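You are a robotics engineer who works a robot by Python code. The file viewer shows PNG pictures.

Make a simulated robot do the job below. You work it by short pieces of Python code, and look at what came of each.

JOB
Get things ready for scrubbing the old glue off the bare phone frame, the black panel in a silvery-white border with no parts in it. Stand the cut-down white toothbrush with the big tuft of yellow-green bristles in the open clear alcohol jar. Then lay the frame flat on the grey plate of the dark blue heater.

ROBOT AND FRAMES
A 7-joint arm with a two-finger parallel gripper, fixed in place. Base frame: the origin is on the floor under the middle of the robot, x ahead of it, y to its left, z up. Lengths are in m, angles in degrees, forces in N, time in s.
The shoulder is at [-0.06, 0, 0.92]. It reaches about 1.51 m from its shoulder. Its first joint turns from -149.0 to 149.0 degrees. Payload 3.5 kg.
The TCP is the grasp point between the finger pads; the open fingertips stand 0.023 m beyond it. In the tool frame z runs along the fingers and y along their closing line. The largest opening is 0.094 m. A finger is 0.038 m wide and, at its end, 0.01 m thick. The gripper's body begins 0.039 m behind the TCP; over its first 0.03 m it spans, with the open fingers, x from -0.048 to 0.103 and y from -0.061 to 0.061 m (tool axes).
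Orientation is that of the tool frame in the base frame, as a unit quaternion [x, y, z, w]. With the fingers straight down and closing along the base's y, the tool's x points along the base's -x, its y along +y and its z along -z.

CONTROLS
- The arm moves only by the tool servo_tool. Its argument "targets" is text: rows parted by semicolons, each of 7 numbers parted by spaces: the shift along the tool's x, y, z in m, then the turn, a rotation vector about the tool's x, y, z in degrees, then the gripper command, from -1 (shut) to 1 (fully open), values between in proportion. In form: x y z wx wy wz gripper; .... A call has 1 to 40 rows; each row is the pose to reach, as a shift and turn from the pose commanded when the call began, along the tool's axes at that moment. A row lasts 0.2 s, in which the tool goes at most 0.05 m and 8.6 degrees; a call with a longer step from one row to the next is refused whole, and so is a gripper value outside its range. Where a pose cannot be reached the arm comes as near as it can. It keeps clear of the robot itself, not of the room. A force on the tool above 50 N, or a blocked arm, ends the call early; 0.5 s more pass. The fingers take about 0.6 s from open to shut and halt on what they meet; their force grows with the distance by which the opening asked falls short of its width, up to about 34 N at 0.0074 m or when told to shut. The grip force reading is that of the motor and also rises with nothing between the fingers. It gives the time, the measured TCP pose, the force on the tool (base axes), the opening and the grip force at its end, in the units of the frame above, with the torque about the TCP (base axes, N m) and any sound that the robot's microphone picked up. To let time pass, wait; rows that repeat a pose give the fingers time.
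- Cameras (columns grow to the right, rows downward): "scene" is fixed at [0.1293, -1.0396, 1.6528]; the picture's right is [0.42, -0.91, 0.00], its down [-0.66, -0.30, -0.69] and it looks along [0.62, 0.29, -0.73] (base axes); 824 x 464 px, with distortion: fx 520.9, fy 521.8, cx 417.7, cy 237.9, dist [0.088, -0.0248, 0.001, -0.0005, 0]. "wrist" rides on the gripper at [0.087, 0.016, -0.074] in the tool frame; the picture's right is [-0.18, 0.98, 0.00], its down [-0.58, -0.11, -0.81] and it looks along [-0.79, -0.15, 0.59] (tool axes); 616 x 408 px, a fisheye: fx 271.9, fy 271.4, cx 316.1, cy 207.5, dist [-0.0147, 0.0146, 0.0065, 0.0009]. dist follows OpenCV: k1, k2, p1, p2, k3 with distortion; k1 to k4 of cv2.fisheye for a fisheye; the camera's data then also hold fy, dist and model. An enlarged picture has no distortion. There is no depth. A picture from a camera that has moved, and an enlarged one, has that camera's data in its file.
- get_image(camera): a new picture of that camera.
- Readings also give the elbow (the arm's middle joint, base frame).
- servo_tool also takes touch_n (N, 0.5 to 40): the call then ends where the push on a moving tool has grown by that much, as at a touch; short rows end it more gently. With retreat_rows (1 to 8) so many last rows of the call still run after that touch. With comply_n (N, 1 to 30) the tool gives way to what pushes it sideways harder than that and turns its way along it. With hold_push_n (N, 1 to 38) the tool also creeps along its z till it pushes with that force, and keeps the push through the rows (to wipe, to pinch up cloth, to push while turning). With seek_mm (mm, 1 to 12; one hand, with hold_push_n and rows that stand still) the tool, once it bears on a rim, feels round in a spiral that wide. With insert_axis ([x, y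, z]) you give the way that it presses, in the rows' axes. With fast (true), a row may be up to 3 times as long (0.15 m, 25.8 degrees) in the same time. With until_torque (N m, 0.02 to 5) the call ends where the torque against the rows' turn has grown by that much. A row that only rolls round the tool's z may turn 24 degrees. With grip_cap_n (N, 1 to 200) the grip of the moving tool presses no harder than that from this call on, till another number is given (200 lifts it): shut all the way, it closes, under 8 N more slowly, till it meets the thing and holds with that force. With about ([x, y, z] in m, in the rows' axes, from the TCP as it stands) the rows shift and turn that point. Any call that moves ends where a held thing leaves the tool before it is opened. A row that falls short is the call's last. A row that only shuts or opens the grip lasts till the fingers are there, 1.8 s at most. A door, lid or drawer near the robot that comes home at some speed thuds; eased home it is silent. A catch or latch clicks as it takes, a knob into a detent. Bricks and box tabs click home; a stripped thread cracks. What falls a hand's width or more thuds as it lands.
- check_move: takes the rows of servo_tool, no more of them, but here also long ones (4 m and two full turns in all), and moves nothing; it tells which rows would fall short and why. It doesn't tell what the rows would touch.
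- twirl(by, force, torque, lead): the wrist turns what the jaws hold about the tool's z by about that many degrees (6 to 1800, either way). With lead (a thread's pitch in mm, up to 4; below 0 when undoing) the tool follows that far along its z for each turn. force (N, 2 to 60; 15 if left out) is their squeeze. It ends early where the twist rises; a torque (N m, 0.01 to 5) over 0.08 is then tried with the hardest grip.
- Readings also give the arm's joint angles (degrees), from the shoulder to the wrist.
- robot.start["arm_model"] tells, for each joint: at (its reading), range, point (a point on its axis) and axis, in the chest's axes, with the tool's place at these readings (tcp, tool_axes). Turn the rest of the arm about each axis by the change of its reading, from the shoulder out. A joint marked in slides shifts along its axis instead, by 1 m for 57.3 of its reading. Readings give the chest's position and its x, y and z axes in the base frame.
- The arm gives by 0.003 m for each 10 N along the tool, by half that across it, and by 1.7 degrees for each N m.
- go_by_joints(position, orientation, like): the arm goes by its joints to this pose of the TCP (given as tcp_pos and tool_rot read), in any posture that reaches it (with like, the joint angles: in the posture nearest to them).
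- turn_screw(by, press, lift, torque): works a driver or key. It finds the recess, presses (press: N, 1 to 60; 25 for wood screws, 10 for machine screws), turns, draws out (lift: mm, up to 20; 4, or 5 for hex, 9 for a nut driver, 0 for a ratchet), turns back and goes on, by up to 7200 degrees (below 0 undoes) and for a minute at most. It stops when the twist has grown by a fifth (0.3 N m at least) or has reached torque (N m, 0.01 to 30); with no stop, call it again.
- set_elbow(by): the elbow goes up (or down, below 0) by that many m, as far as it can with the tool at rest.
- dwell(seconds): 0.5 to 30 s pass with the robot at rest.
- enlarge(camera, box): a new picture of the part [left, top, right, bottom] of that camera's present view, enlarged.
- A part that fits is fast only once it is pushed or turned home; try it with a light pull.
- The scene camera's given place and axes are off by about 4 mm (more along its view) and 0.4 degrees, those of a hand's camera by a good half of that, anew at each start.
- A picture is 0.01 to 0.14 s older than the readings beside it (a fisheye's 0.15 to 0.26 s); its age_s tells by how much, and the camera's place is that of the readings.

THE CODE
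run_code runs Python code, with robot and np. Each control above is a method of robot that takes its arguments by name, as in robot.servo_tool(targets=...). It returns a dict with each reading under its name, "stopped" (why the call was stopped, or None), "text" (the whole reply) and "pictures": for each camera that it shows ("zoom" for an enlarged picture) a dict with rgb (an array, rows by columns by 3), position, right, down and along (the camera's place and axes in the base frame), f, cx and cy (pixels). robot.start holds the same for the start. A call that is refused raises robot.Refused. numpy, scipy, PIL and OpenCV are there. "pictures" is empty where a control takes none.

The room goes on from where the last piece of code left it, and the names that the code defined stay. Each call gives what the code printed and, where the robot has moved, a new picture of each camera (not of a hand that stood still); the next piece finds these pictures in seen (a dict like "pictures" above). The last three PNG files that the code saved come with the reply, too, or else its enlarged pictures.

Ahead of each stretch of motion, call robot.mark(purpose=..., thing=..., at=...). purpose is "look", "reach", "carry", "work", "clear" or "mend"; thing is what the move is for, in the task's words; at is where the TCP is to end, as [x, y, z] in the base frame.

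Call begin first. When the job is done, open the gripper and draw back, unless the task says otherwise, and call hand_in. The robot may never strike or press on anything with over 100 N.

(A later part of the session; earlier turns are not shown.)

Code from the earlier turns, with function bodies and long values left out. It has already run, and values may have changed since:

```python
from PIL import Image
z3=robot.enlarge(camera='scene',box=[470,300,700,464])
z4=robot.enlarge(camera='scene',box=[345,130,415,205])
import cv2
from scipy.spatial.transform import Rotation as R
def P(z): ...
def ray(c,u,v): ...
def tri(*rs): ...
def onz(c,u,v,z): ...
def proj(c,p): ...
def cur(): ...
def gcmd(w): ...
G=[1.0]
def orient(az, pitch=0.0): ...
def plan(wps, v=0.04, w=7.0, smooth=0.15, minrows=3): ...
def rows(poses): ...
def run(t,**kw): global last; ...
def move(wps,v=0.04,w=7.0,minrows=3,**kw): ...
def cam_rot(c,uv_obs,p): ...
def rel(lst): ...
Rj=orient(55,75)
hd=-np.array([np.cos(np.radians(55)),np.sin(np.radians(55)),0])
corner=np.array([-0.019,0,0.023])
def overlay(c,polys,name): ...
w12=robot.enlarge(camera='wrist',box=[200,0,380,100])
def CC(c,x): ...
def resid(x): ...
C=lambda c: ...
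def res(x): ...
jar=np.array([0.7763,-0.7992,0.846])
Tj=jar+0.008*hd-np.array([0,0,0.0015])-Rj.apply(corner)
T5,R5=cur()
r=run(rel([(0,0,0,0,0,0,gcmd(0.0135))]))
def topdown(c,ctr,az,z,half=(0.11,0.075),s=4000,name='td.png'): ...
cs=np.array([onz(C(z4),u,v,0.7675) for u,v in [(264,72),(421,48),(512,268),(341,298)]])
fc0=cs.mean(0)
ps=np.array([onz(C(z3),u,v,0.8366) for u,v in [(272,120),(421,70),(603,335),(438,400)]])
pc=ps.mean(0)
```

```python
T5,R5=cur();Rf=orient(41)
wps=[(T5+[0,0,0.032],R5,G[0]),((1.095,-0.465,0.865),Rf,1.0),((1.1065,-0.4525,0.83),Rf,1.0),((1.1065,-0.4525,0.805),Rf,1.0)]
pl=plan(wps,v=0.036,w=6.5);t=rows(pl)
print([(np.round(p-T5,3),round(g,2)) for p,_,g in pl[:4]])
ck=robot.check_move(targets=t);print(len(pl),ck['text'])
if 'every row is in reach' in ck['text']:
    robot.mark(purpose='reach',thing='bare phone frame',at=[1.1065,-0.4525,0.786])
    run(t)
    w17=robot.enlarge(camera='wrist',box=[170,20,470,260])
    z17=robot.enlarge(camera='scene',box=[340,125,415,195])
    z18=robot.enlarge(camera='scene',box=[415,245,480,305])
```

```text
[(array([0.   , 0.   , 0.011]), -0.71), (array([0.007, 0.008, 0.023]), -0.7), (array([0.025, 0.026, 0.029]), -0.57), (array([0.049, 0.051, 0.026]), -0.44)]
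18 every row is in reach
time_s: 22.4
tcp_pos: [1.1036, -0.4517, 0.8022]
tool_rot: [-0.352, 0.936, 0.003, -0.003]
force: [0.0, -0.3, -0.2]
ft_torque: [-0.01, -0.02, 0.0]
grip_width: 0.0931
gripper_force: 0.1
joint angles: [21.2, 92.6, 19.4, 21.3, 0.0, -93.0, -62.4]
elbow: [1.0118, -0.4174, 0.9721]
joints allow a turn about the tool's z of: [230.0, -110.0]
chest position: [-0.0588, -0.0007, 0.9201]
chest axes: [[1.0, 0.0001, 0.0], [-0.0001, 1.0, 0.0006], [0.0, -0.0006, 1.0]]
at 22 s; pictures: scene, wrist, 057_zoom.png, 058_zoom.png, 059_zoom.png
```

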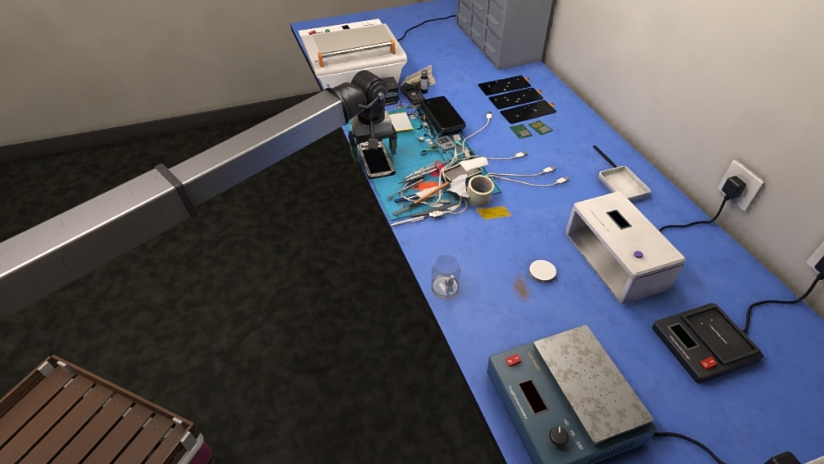

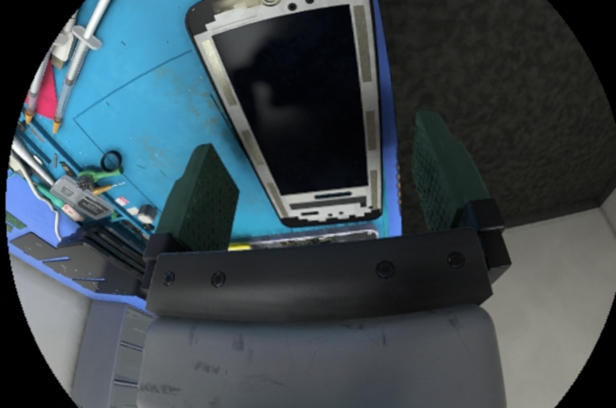

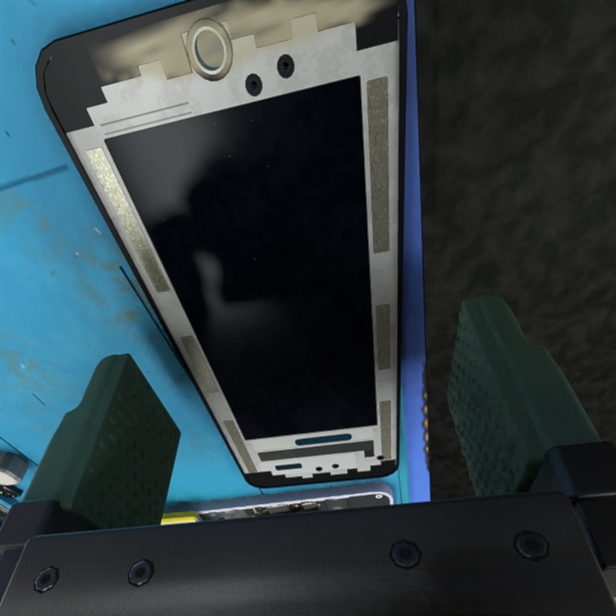

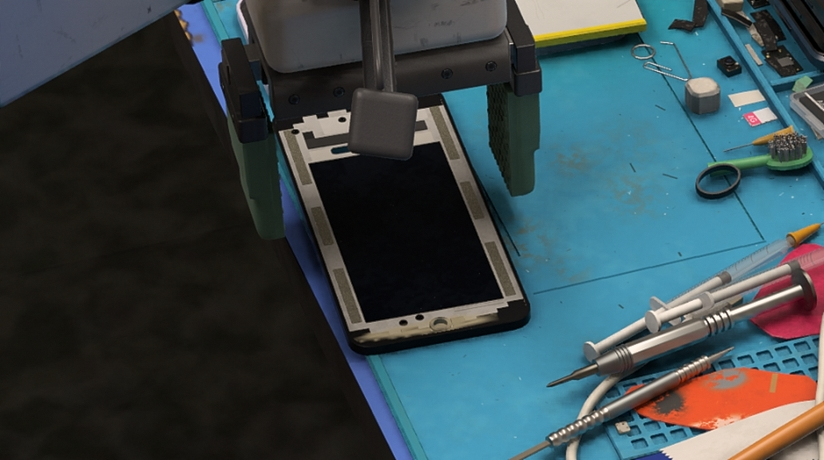

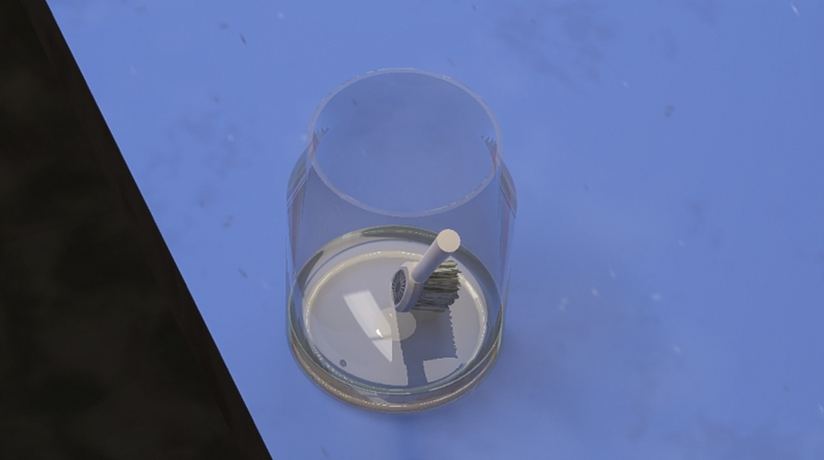

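```python
T6,R6=cur()
pp=[]
for a,b_ in (((105,139),(503,297)),((360,77),(366,322)),((376,424),(309,164)),((247,439),(440,142))):
    p,e=tri(ray(C(w17),*a),ray(C(z17),*b_));q=onz(C(w17),*a,0.7672);pp.append(q)
    print(p,e,q,np.round(1000*R6.inv().apply(q-T6),1))
c=P(w17);print(R6.inv().apply(c['position']-T6),R6.inv().apply(c['along']),R6.inv().apply(c['right']))
for a,b_ in (((463,300),(285,237)),((130,354),(512,195))):
    p,e=tri(ray(C(w17),*a),ray(C(z17),*b_));print('finger',p,e,np.round(1000*R6.inv().apply(p-T6),1))
print(np.round(1000*R6.inv().apply(fc0-T6),1),np.degrees((R6.inv()*Rf).as_rotvec()))
```

```text
[ 1.0756 -0.5178  0.7686] [0.0008, 0.0008] [ 1.0769 -0.5186  0.7672] [ 64.1 -33.   35. ]
[ 1.0398 -0.4752  0.7671] [0.0012, 0.0012] [ 1.0403 -0.4764  0.7672] [63.7 22.9 35.4]
[ 1.1305 -0.3965  0.7572] [0.0005, 0.0005] [ 1.1216 -0.4056  0.7672] [-44.1  22.5  35. ]
[ 1.1478 -0.451   0.7748] [0.0003, 0.0003] [ 1.1571 -0.4474  0.7672] [-43.2 -32.3  34.6]
[ 0.0857  0.0149 -0.0737] [-0.7929 -0.1499  0.5907] [-0.1853  0.9827  0.0006]
finger [ 1.0609 -0.4265  0.7782] [0.0006, 0.0006] [15.4 46.9 24.4]
finger [ 1.1185 -0.5003  0.7839] [0.0005, 0.0005] [ 20.8 -46.5  18. ]
[-1.8 -2.8 34.7] [ 0.4424 -0.2016  0.2194]
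at 22 s; pictures: none, as the robot has not moved
```

```python
gg=gcmd(0.087)
zs=[0.003,0.007,0.0105,0.0125]+list(np.arange(0.0133,0.0215,0.0007))
fr=[0.5]+[1]*(len(zs)-1)
r=run(rel([(-0.0018*k,-0.0032*k,z,0.3*k,-0.1*k,0.1*k,gg) for z,k in zip(zs,fr)]),touch_n=2.5)
w18=robot.enlarge(camera='wrist',box=[170,20,470,260])
z19=robot.enlarge(camera='scene',box=[345,130,410,185])
```

```text
time_s: 26.2
tcp_pos: [1.1085, -0.454, 0.785]
tool_rot: [-0.352, 0.936, -0.002, 0.0]
force: [0.4, -1.1, 0.3]
ft_torque: [-0.02, -0.02, 0.02]
grip_width: 0.086
gripper_force: 0.1
joint angles: [21.2, 91.7, 19.5, 21.4, -0.2, -91.5, -62.4]
elbow: [1.017, -0.4129, 0.9545]
joints allow a turn about the tool's z of: [230.0, -110.0]
chest position: [-0.0588, -0.0007, 0.9201]
chest axes: [[1.0, 0.0, 0.0], [0.0, 1.0, 0.0005], [0.0, -0.0005, 1.0]]
stopped in row 16: the force on the tool changed by as much as was asked; the commanded pose now lies on the row's line, as far along as the tool got
at 26 s; pictures: scene, wrist, 062_zoom.png, 063_zoom.png
```

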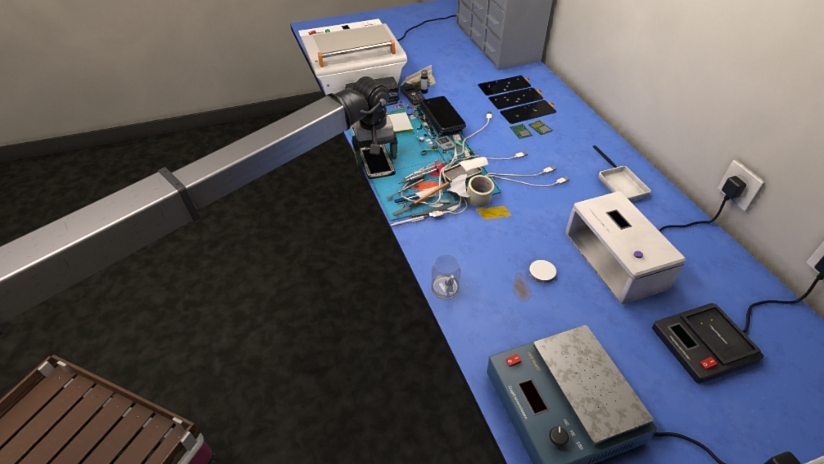

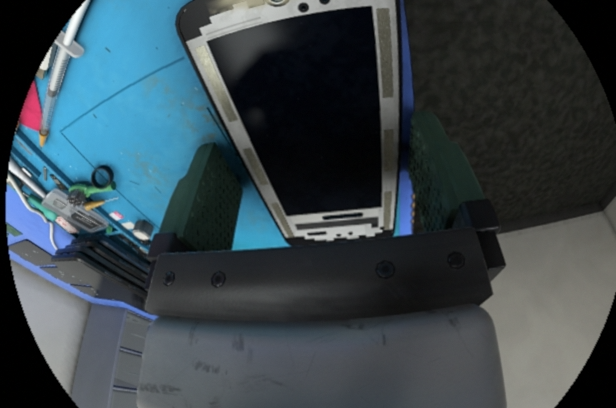

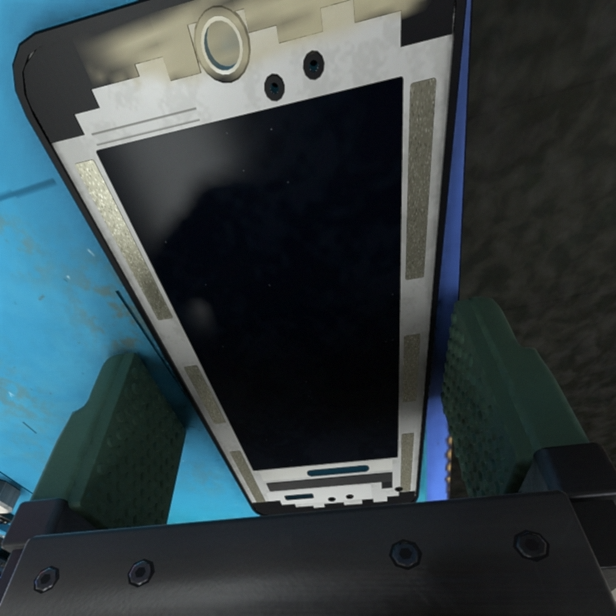

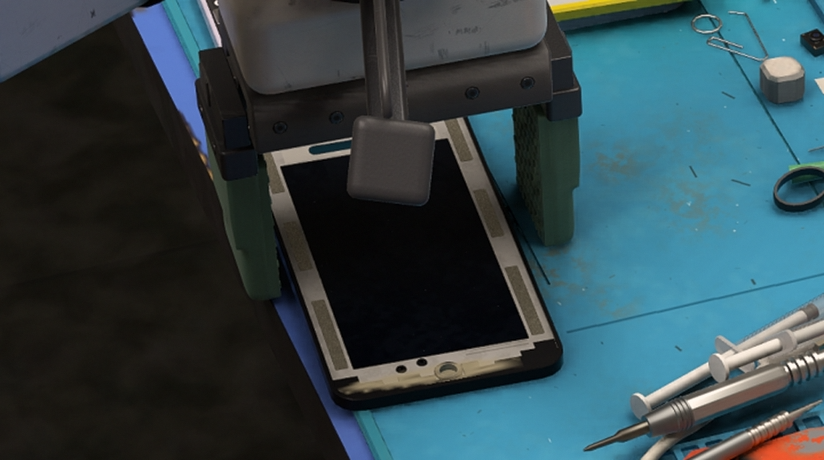

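```python
T7,R7=cur()
tl=lambda uv,z:1000*R7.inv().apply(onz(C(w18),*uv,z)-T7)
pn=np.array([tl(uv,0.7667) for uv in ((97,150),(403,77),(397,457),(254,470))]);fg=np.array([tl(uv,0.7625) for uv in ((139,352),(455,302))])
dy=(pn[:,1].mean()-fg[:,1].mean())/1000;print(pn,fg,dy)
dy=float(np.clip(dy,-0.002,0.002))
r=run(rel([(0,dy,-0.0009,0,0,0,gcmd(0.083)),(0,dy,-0.0009,0,0,0,-1)]),grip_cap_n=13)
w19=robot.enlarge(camera='wrist',box=[170,20,470,260])
z20=robot.enlarge(camera='scene',box=[345,130,410,185])
```

```text
[[ 66.8033 -26.6678  18.4941]
 [ 66.556   30.0138  18.2815]
 [-43.7027  29.9624  18.1264]
 [-42.3155 -26.5252  18.3399]] [[ 18.1272 -45.2655  22.6952]
 [ 18.0935  45.0359  22.357 ]] 0.0018105942275728148
time_s: 27.3
tcp_pos: [1.1081, -0.4519, 0.7865]
tool_rot: [-0.353, 0.936, -0.001, 0.0]
force: [0.0, 2.1, 0.2]
ft_torque: [-0.01, -0.03, 0.06]
grip_width: 0.0743
gripper_force: 10.8
joint angles: [21.1, 91.8, 19.5, 21.3, -0.1, -91.8, -62.5]
elbow: [1.0155, -0.4151, 0.9546]
joints allow a turn about the tool's z of: [230.0, -110.0]
chest position: [-0.0588, -0.0006, 0.9201]
chest axes: [[1.0, 0.0001, 0.0], [-0.0001, 1.0, 0.0005], [0.0, -0.0005, 1.0]]
at 27 s; pictures: scene, wrist, 066_zoom.png, 067_zoom.png
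```

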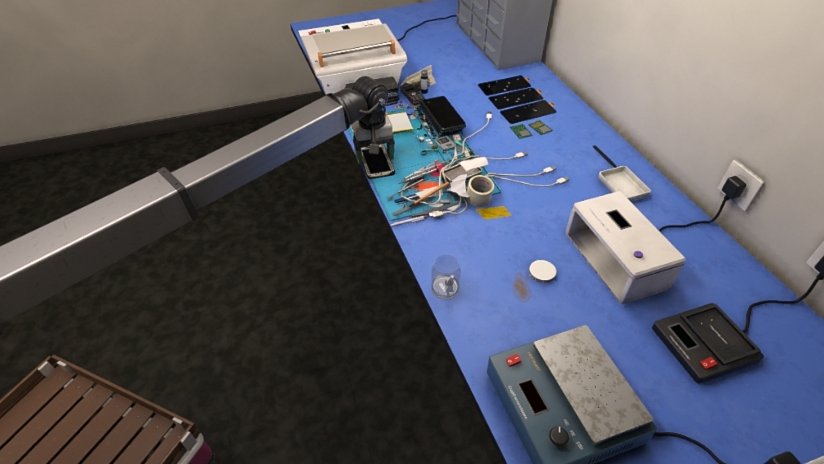

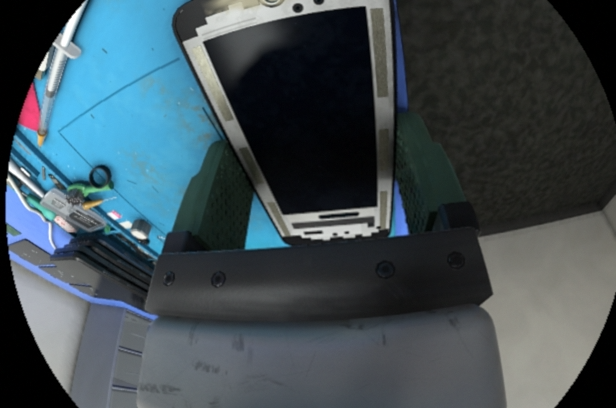

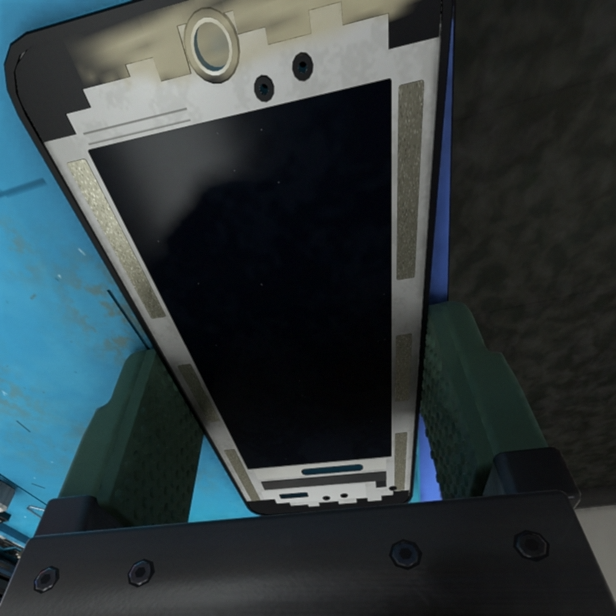

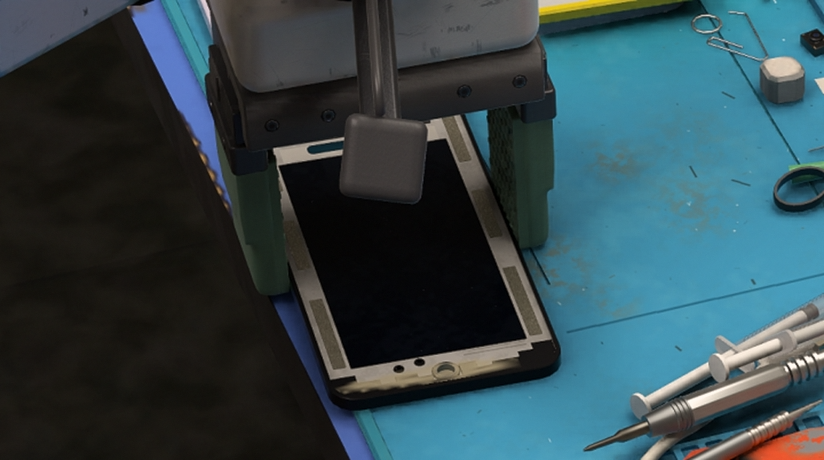

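```python
T8,R8=cur()
goal=np.array([0.651,-1.1146,0.860])
robot.mark(purpose='carry',thing='bare phone frame',at=goal.tolist())
r=run(rel([(0,0,-z,0,0,0,-1) for z in (0.002,0.007,0.015,0.025,0.033)]))
w20=robot.enlarge(camera='wrist',box=[170,20,470,260])
z21=robot.enlarge(camera='scene',box=[340,120,415,190])
```

```text
time_s: 28.7
tcp_pos: [1.1066, -0.4515, 0.8184]
tool_rot: [-0.352, 0.936, -0.002, 0.0]
force: [-0.6, 0.4, -0.6]
ft_torque: [-0.01, 0.02, -0.02]
grip_width: 0.0742
gripper_force: 10.7
joint angles: [21.1, 93.3, 19.5, 21.3, -0.1, -93.2, -62.4]
elbow: [1.0131, -0.4113, 0.9874]
joints allow a turn about the tool's z of: [230.0, -110.0]
chest position: [-0.0588, -0.0007, 0.9201]
chest axes: [[1.0, 0.0, 0.0], [0.0, 1.0, 0.0006], [0.0, -0.0006, 1.0]]
at 29 s; pictures: scene, wrist, 070_zoom.png, 071_zoom.png
```

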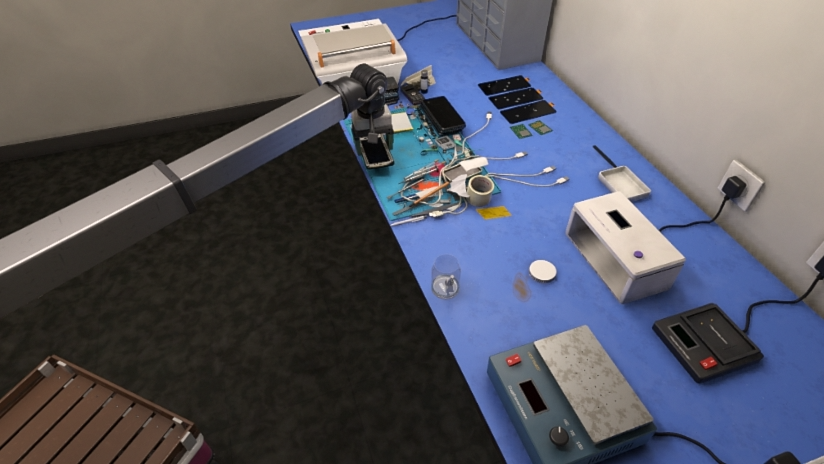

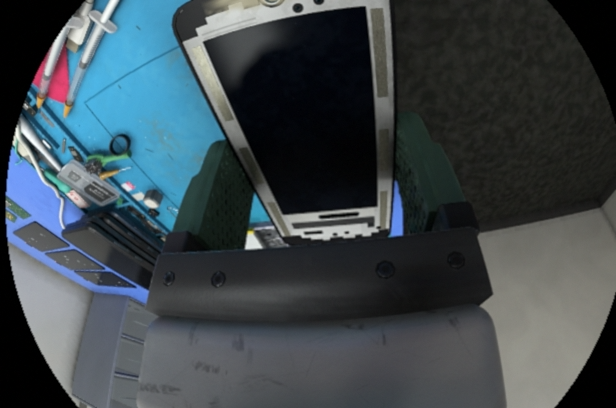

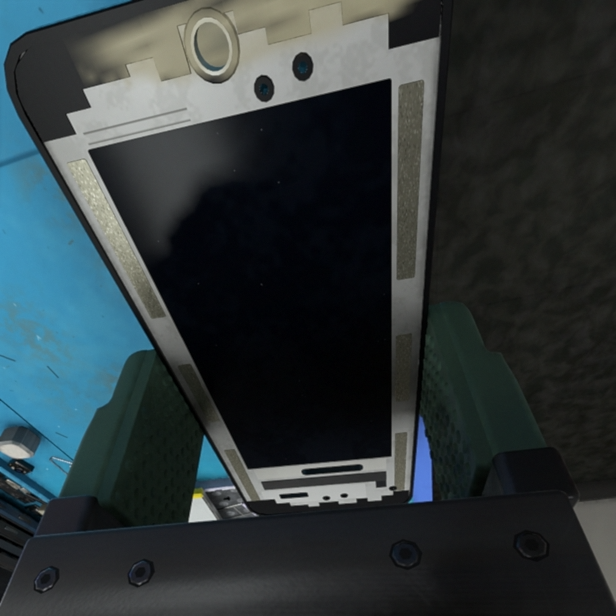

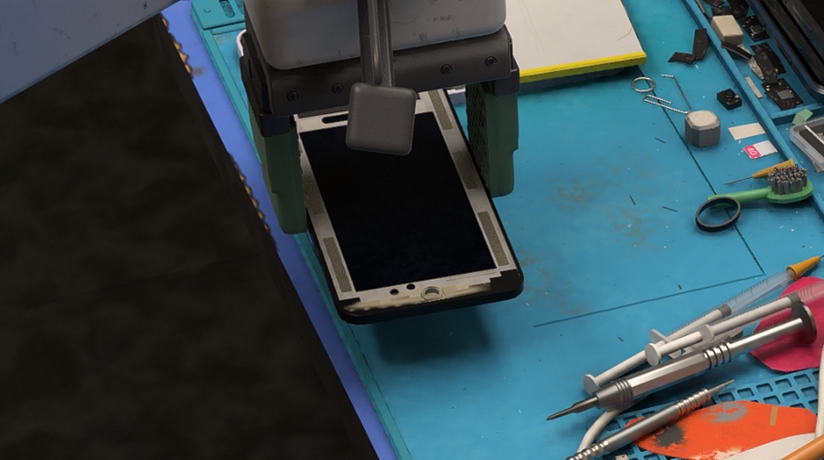

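```python
e1=np.array([np.cos(np.pi/4),np.sin(np.pi/4),0])
dists=[(onz(C(w12),u,v,0.761)-goal)@e1 for u,v in ((40,155),(160,138),(560,158),(400,66))];print(dists)
T9,R9=cur();Rp=R.from_euler('z',3.8,degrees=True)*R9
wps=[((1.07,-0.50,0.89),R9,-1),((1.0,-0.60,0.915),R9,-1),((0.685,-1.065,0.91),Rp,-1),((goal[0],goal[1],0.893),Rp,-1),((goal[0],goal[1],0.876),Rp,-1)]
pl=plan(wps,v=0.04);t=rows(pl)
ck=robot.check_move(targets=t);print(len(pl),ck['text'])
if 'every row is in reach' in ck['text'] and max(dists)<-0.15:
    run(t)
    w21=robot.enlarge(camera='wrist',box=[150,0,490,260])
    z22=robot.enlarge(camera='scene',box=[520,310,690,464])
```

```text
[np.float64(-0.2374640441554092), np.float64(-0.2328942787830502), np.float64(-0.14094700843751573), np.float64(-0.270805669814157)]
24 every row is in reach
at 29 s; pictures: scene, wrist
```

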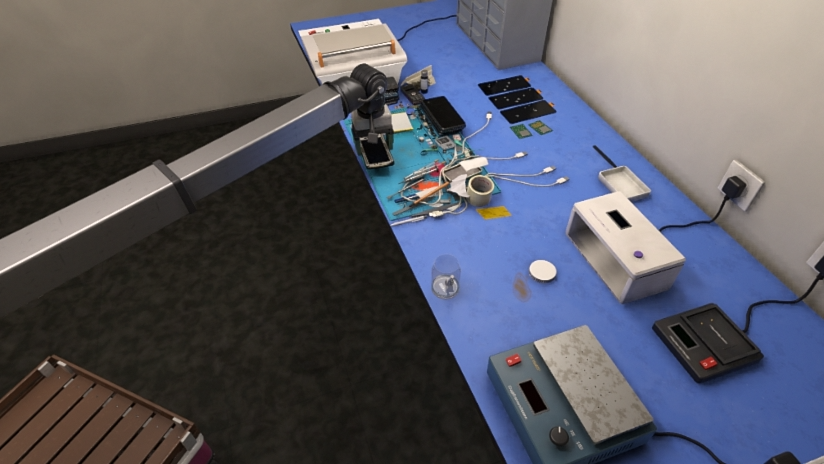

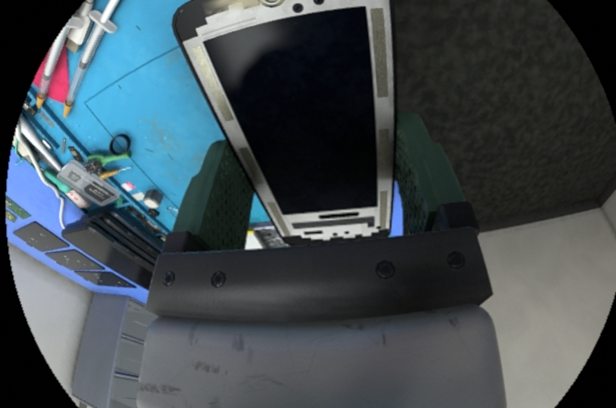

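```python
robot.mark(purpose='carry',thing='bare phone frame',at=goal.tolist())
run(t)
w21=robot.enlarge(camera='wrist',box=[150,0,490,260])
z22=robot.enlarge(camera='scene',box=[520,310,690,464])
```

```text
time_s: 34.3
tcp_pos: [0.6497, -1.1144, 0.8746]
tool_rot: [-0.381, 0.925, -0.001, 0.001]
force: [0.2, 0.1, -0.9]
ft_torque: [-0.01, -0.01, -0.01]
grip_width: 0.0742
gripper_force: 10.5
joint angles: [57.5, 95.6, 21.8, 23.3, 0.0, -95.3, -102.4]
elbow: [0.5976, -1.0285, 1.0389]
joints allow a turn about the tool's z of: [270.0, -70.0]
chest position: [-0.0606, -0.0008, 0.9185]
chest axes: [[1.0, -0.0001, 0.0003], [0.0001, 1.0, 0.0017], [-0.0003, -0.0017, 1.0]]
at 34 s; pictures: scene, wrist, 076_zoom.png, 077_zoom.png
```

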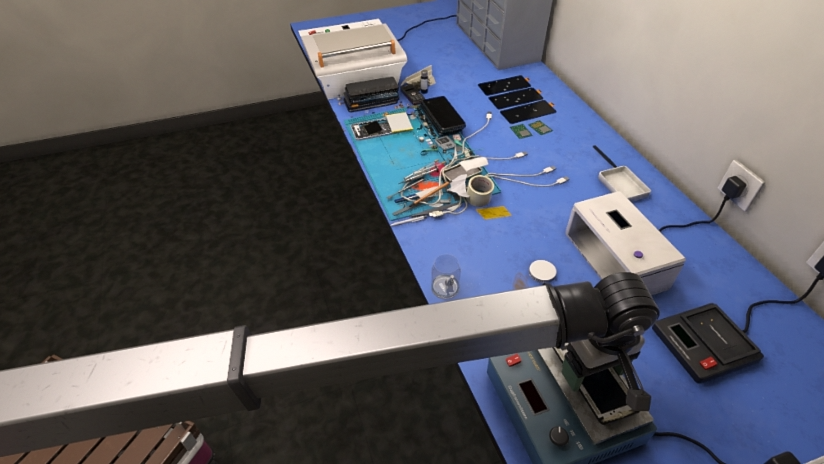

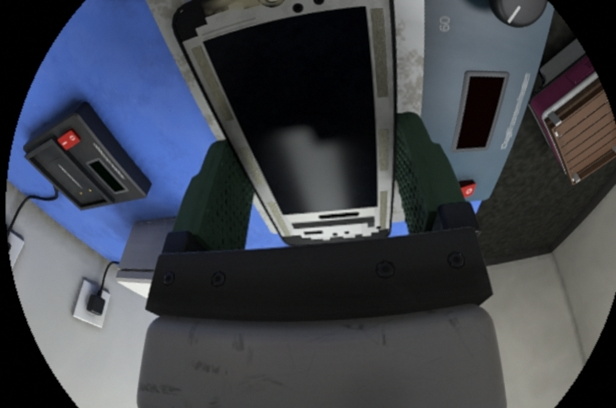

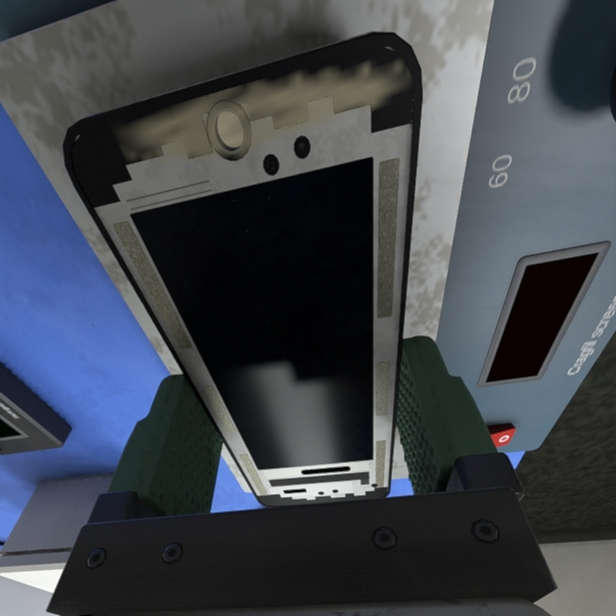

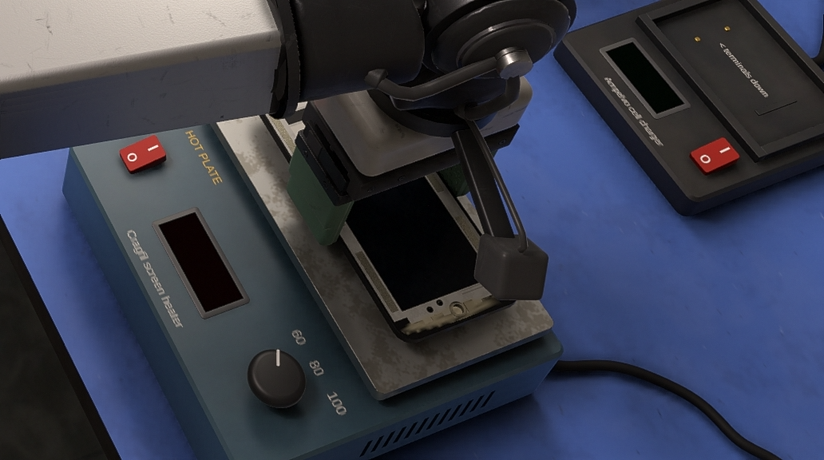

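```python
T10,R10=cur()
tl=lambda uv,z:1000*R10.inv().apply(onz(C(w21),*uv,z)-T10)
Lf=np.array([tl(uv,0.836) for uv in ((494,0),(437,338))]);Rt=np.array([tl(uv,0.836) for uv in ((0,103),(170,372))]);En=np.array([tl(uv,0.836) for uv in ((0,41),(125,0),(400,479))])
zf=T10[2]-0.0195
pn=np.array([tl(uv,zf) for uv in ((131,214),(373,157),(372,461),(259,470))])
print(Lf,Rt,En,pn,sep='\n')
dy=((Lf[:,1].mean()+Rt[:,1].mean())/2-pn[:,1].mean())/1000
dx=((En[:2,0].mean()-95)-(pn[:2,0].mean()-66))/1000
print(dx,dy)
if abs(dx)<0.006 and abs(dy)<0.006:
    zs=[0.003,0.007,0.010]+list(np.arange(0.011,0.0215,0.0007))
    fr=[0.5]+[1]*(len(zs)-1)
    r=run(rel([(dx*k,dy*k,z,0,0,0,-1) for z,k in zip(zs,fr)]),touch_n=2.5)
    w22=robot.enlarge(camera='wrist',box=[150,0,490,260])
    z23=robot.enlarge(camera='scene',box=[560,360,670,450])
```

```text
[[82.594  52.474  38.3734]
 [ 5.5106 53.2709 38.4551]]
[[ 88.6919 -57.479   38.6538]
 [  9.1307 -56.7976  38.7385]]
[[ 96.269  -49.3523  38.6243]
 [ 95.995  -20.1475  38.5484]
 [-95.6507  46.0291  38.584 ]]
[[ 67.5543 -30.9468  19.5074]
 [ 67.3859  26.1328  19.3586]
 [-45.3756  25.8998  19.4818]
 [-42.9497 -30.7818  19.6271]]
-0.00033811580049868437 0.0002910643579821555
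time_s: 37.6
tcp_pos: [0.6509, -1.1138, 0.8585]
tool_rot: [-0.381, 0.925, -0.001, 0.001]
force: [-0.7, 0.2, 0.3]
ft_torque: [-0.03, 0.0, 0.0]
grip_width: 0.0742
gripper_force: 10.8
joint angles: [57.4, 94.9, 21.7, 23.2, 0.0, -94.6, -102.3]
elbow: [0.5971, -1.0248, 1.0243]
joints allow a turn about the tool's z of: [270.0, -70.0]
chest position: [-0.0607, -0.0008, 0.9185]
chest axes: [[1.0, 0.0, 0.0003], [0.0, 1.0, 0.0016], [-0.0003, -0.0016, 1.0]]
stopped in row 14: the force on the tool changed by as much as was asked; the commanded pose now lies on the row's line, as far along as the tool got
at 38 s; pictures: scene, wrist, 080_zoom.png, 081_zoom.png
```

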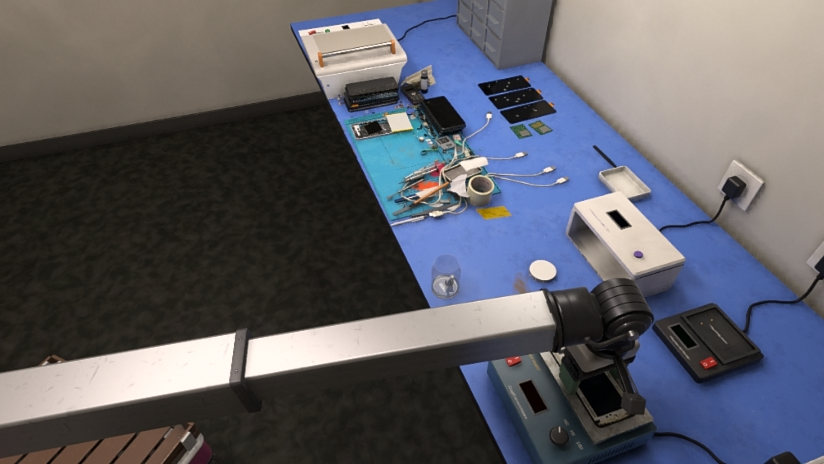

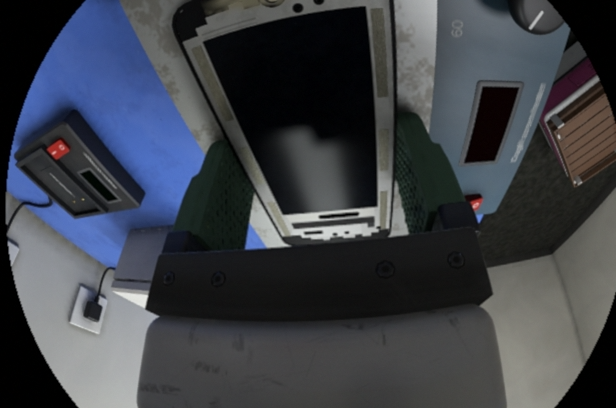

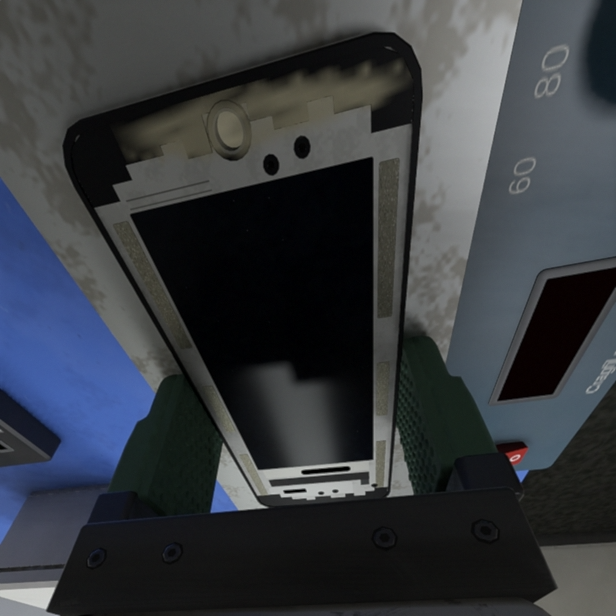

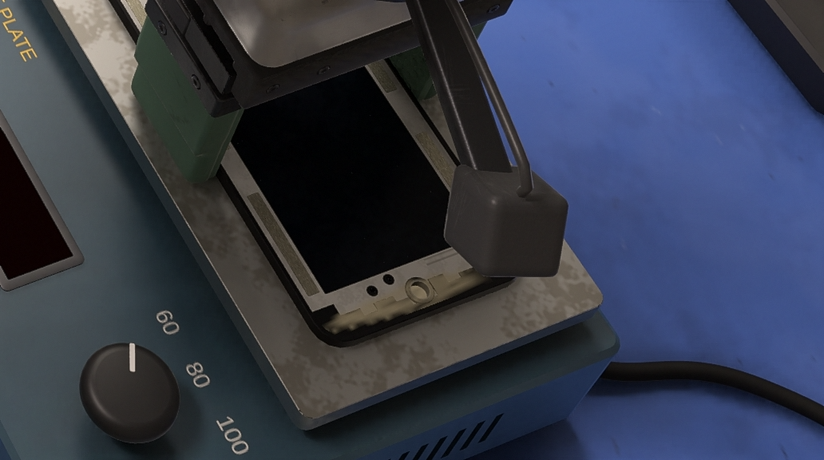

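```python
z24=robot.enlarge(camera='scene',box=[415,245,480,305])
end=[0.56,-0.98,0.98]
robot.mark(purpose='clear',thing='bare phone frame',at=end)
T11,R11=cur();G[0]=1.0
t=rel([(0,0,0,0,0,0,1)])+'; '+rows(plan([(T11+[0,0,0.06],R11,1),(end,R11,1)],v=0.035))
run(t)
z25=robot.enlarge(camera='scene',box=[480,310,690,464])
z26=robot.enlarge(camera='scene',box=[335,100,475,230])
```

```text
time_s: 40.4
tcp_pos: [0.5579, -0.981, 0.9781]
tool_rot: [-0.381, 0.925, -0.001, 0.001]
force: [-0.5, 0.3, -0.1]
ft_torque: [0.0, -0.02, -0.02]
grip_width: 0.0939
gripper_force: 0.0
joint angles: [57.7, 101.3, 17.6, 19.1, 0.0, -101.1, -102.6]
elbow: [0.5051, -0.8953, 1.1318]
joints allow a turn about the tool's z of: [270.0, -70.0]
chest position: [-0.0607, -0.0006, 0.9185]
chest axes: [[1.0, 0.0, 0.0003], [0.0, 1.0, 0.0014], [-0.0003, -0.0014, 1.0]]
at 40 s; pictures: scene, wrist, 083_zoom.png, 085_zoom.png, 086_zoom.png
```

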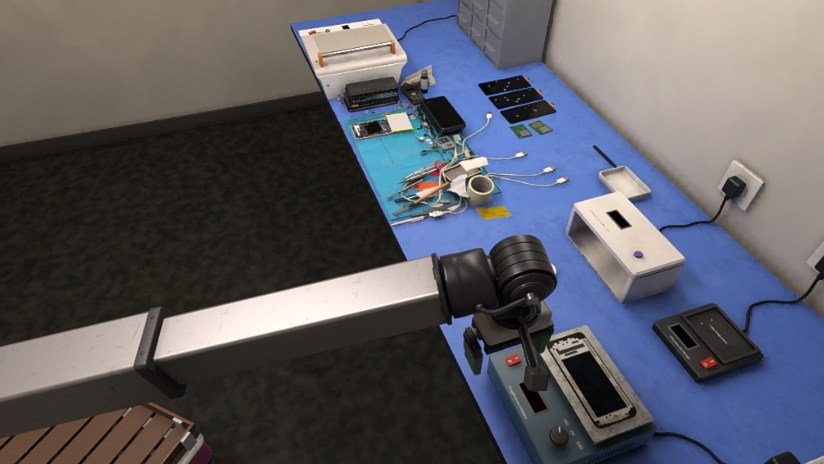

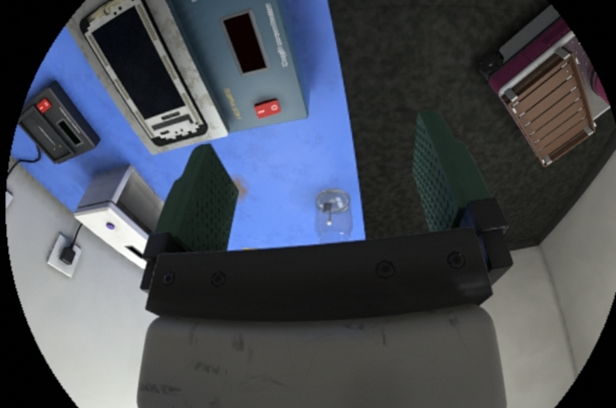

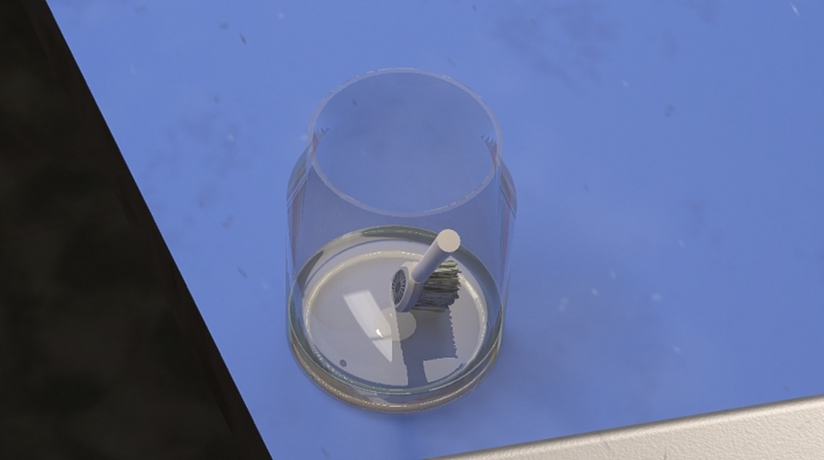

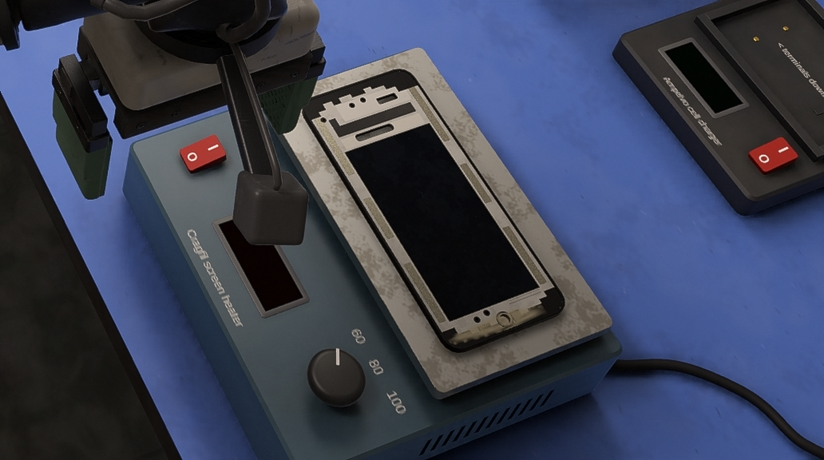

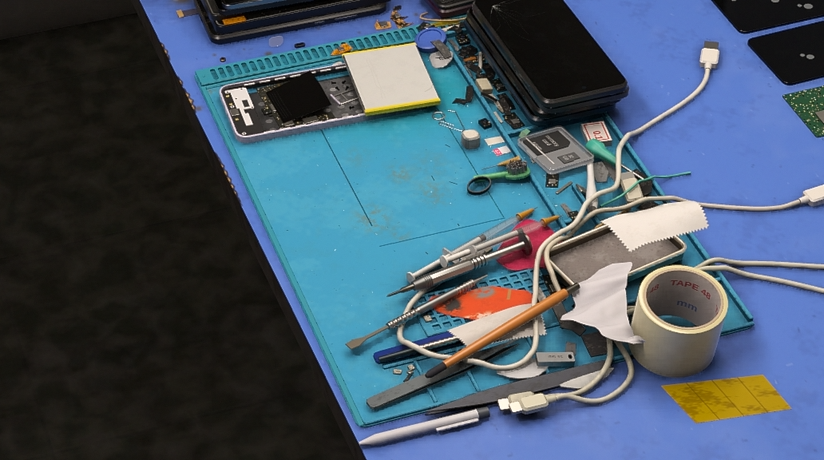

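```python
w23=robot.enlarge(camera='wrist',box=[298,178,368,248])
```

```text
at 40 s; pictures: 088_zoom.png
```

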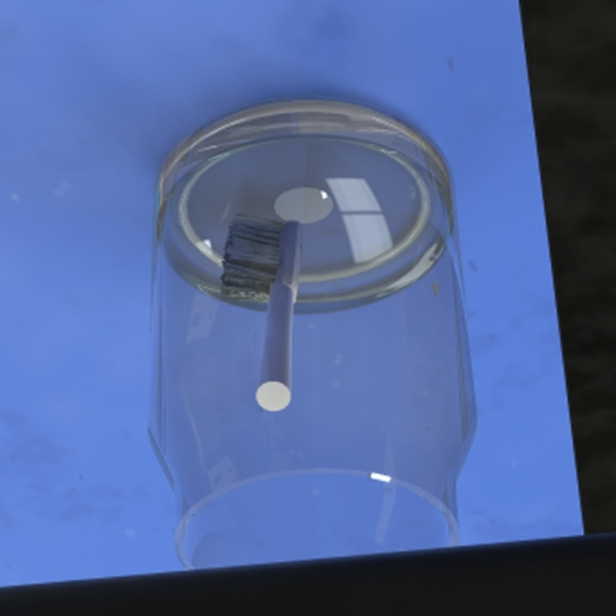

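Request:
hand_in()

```text
Handed in.
```

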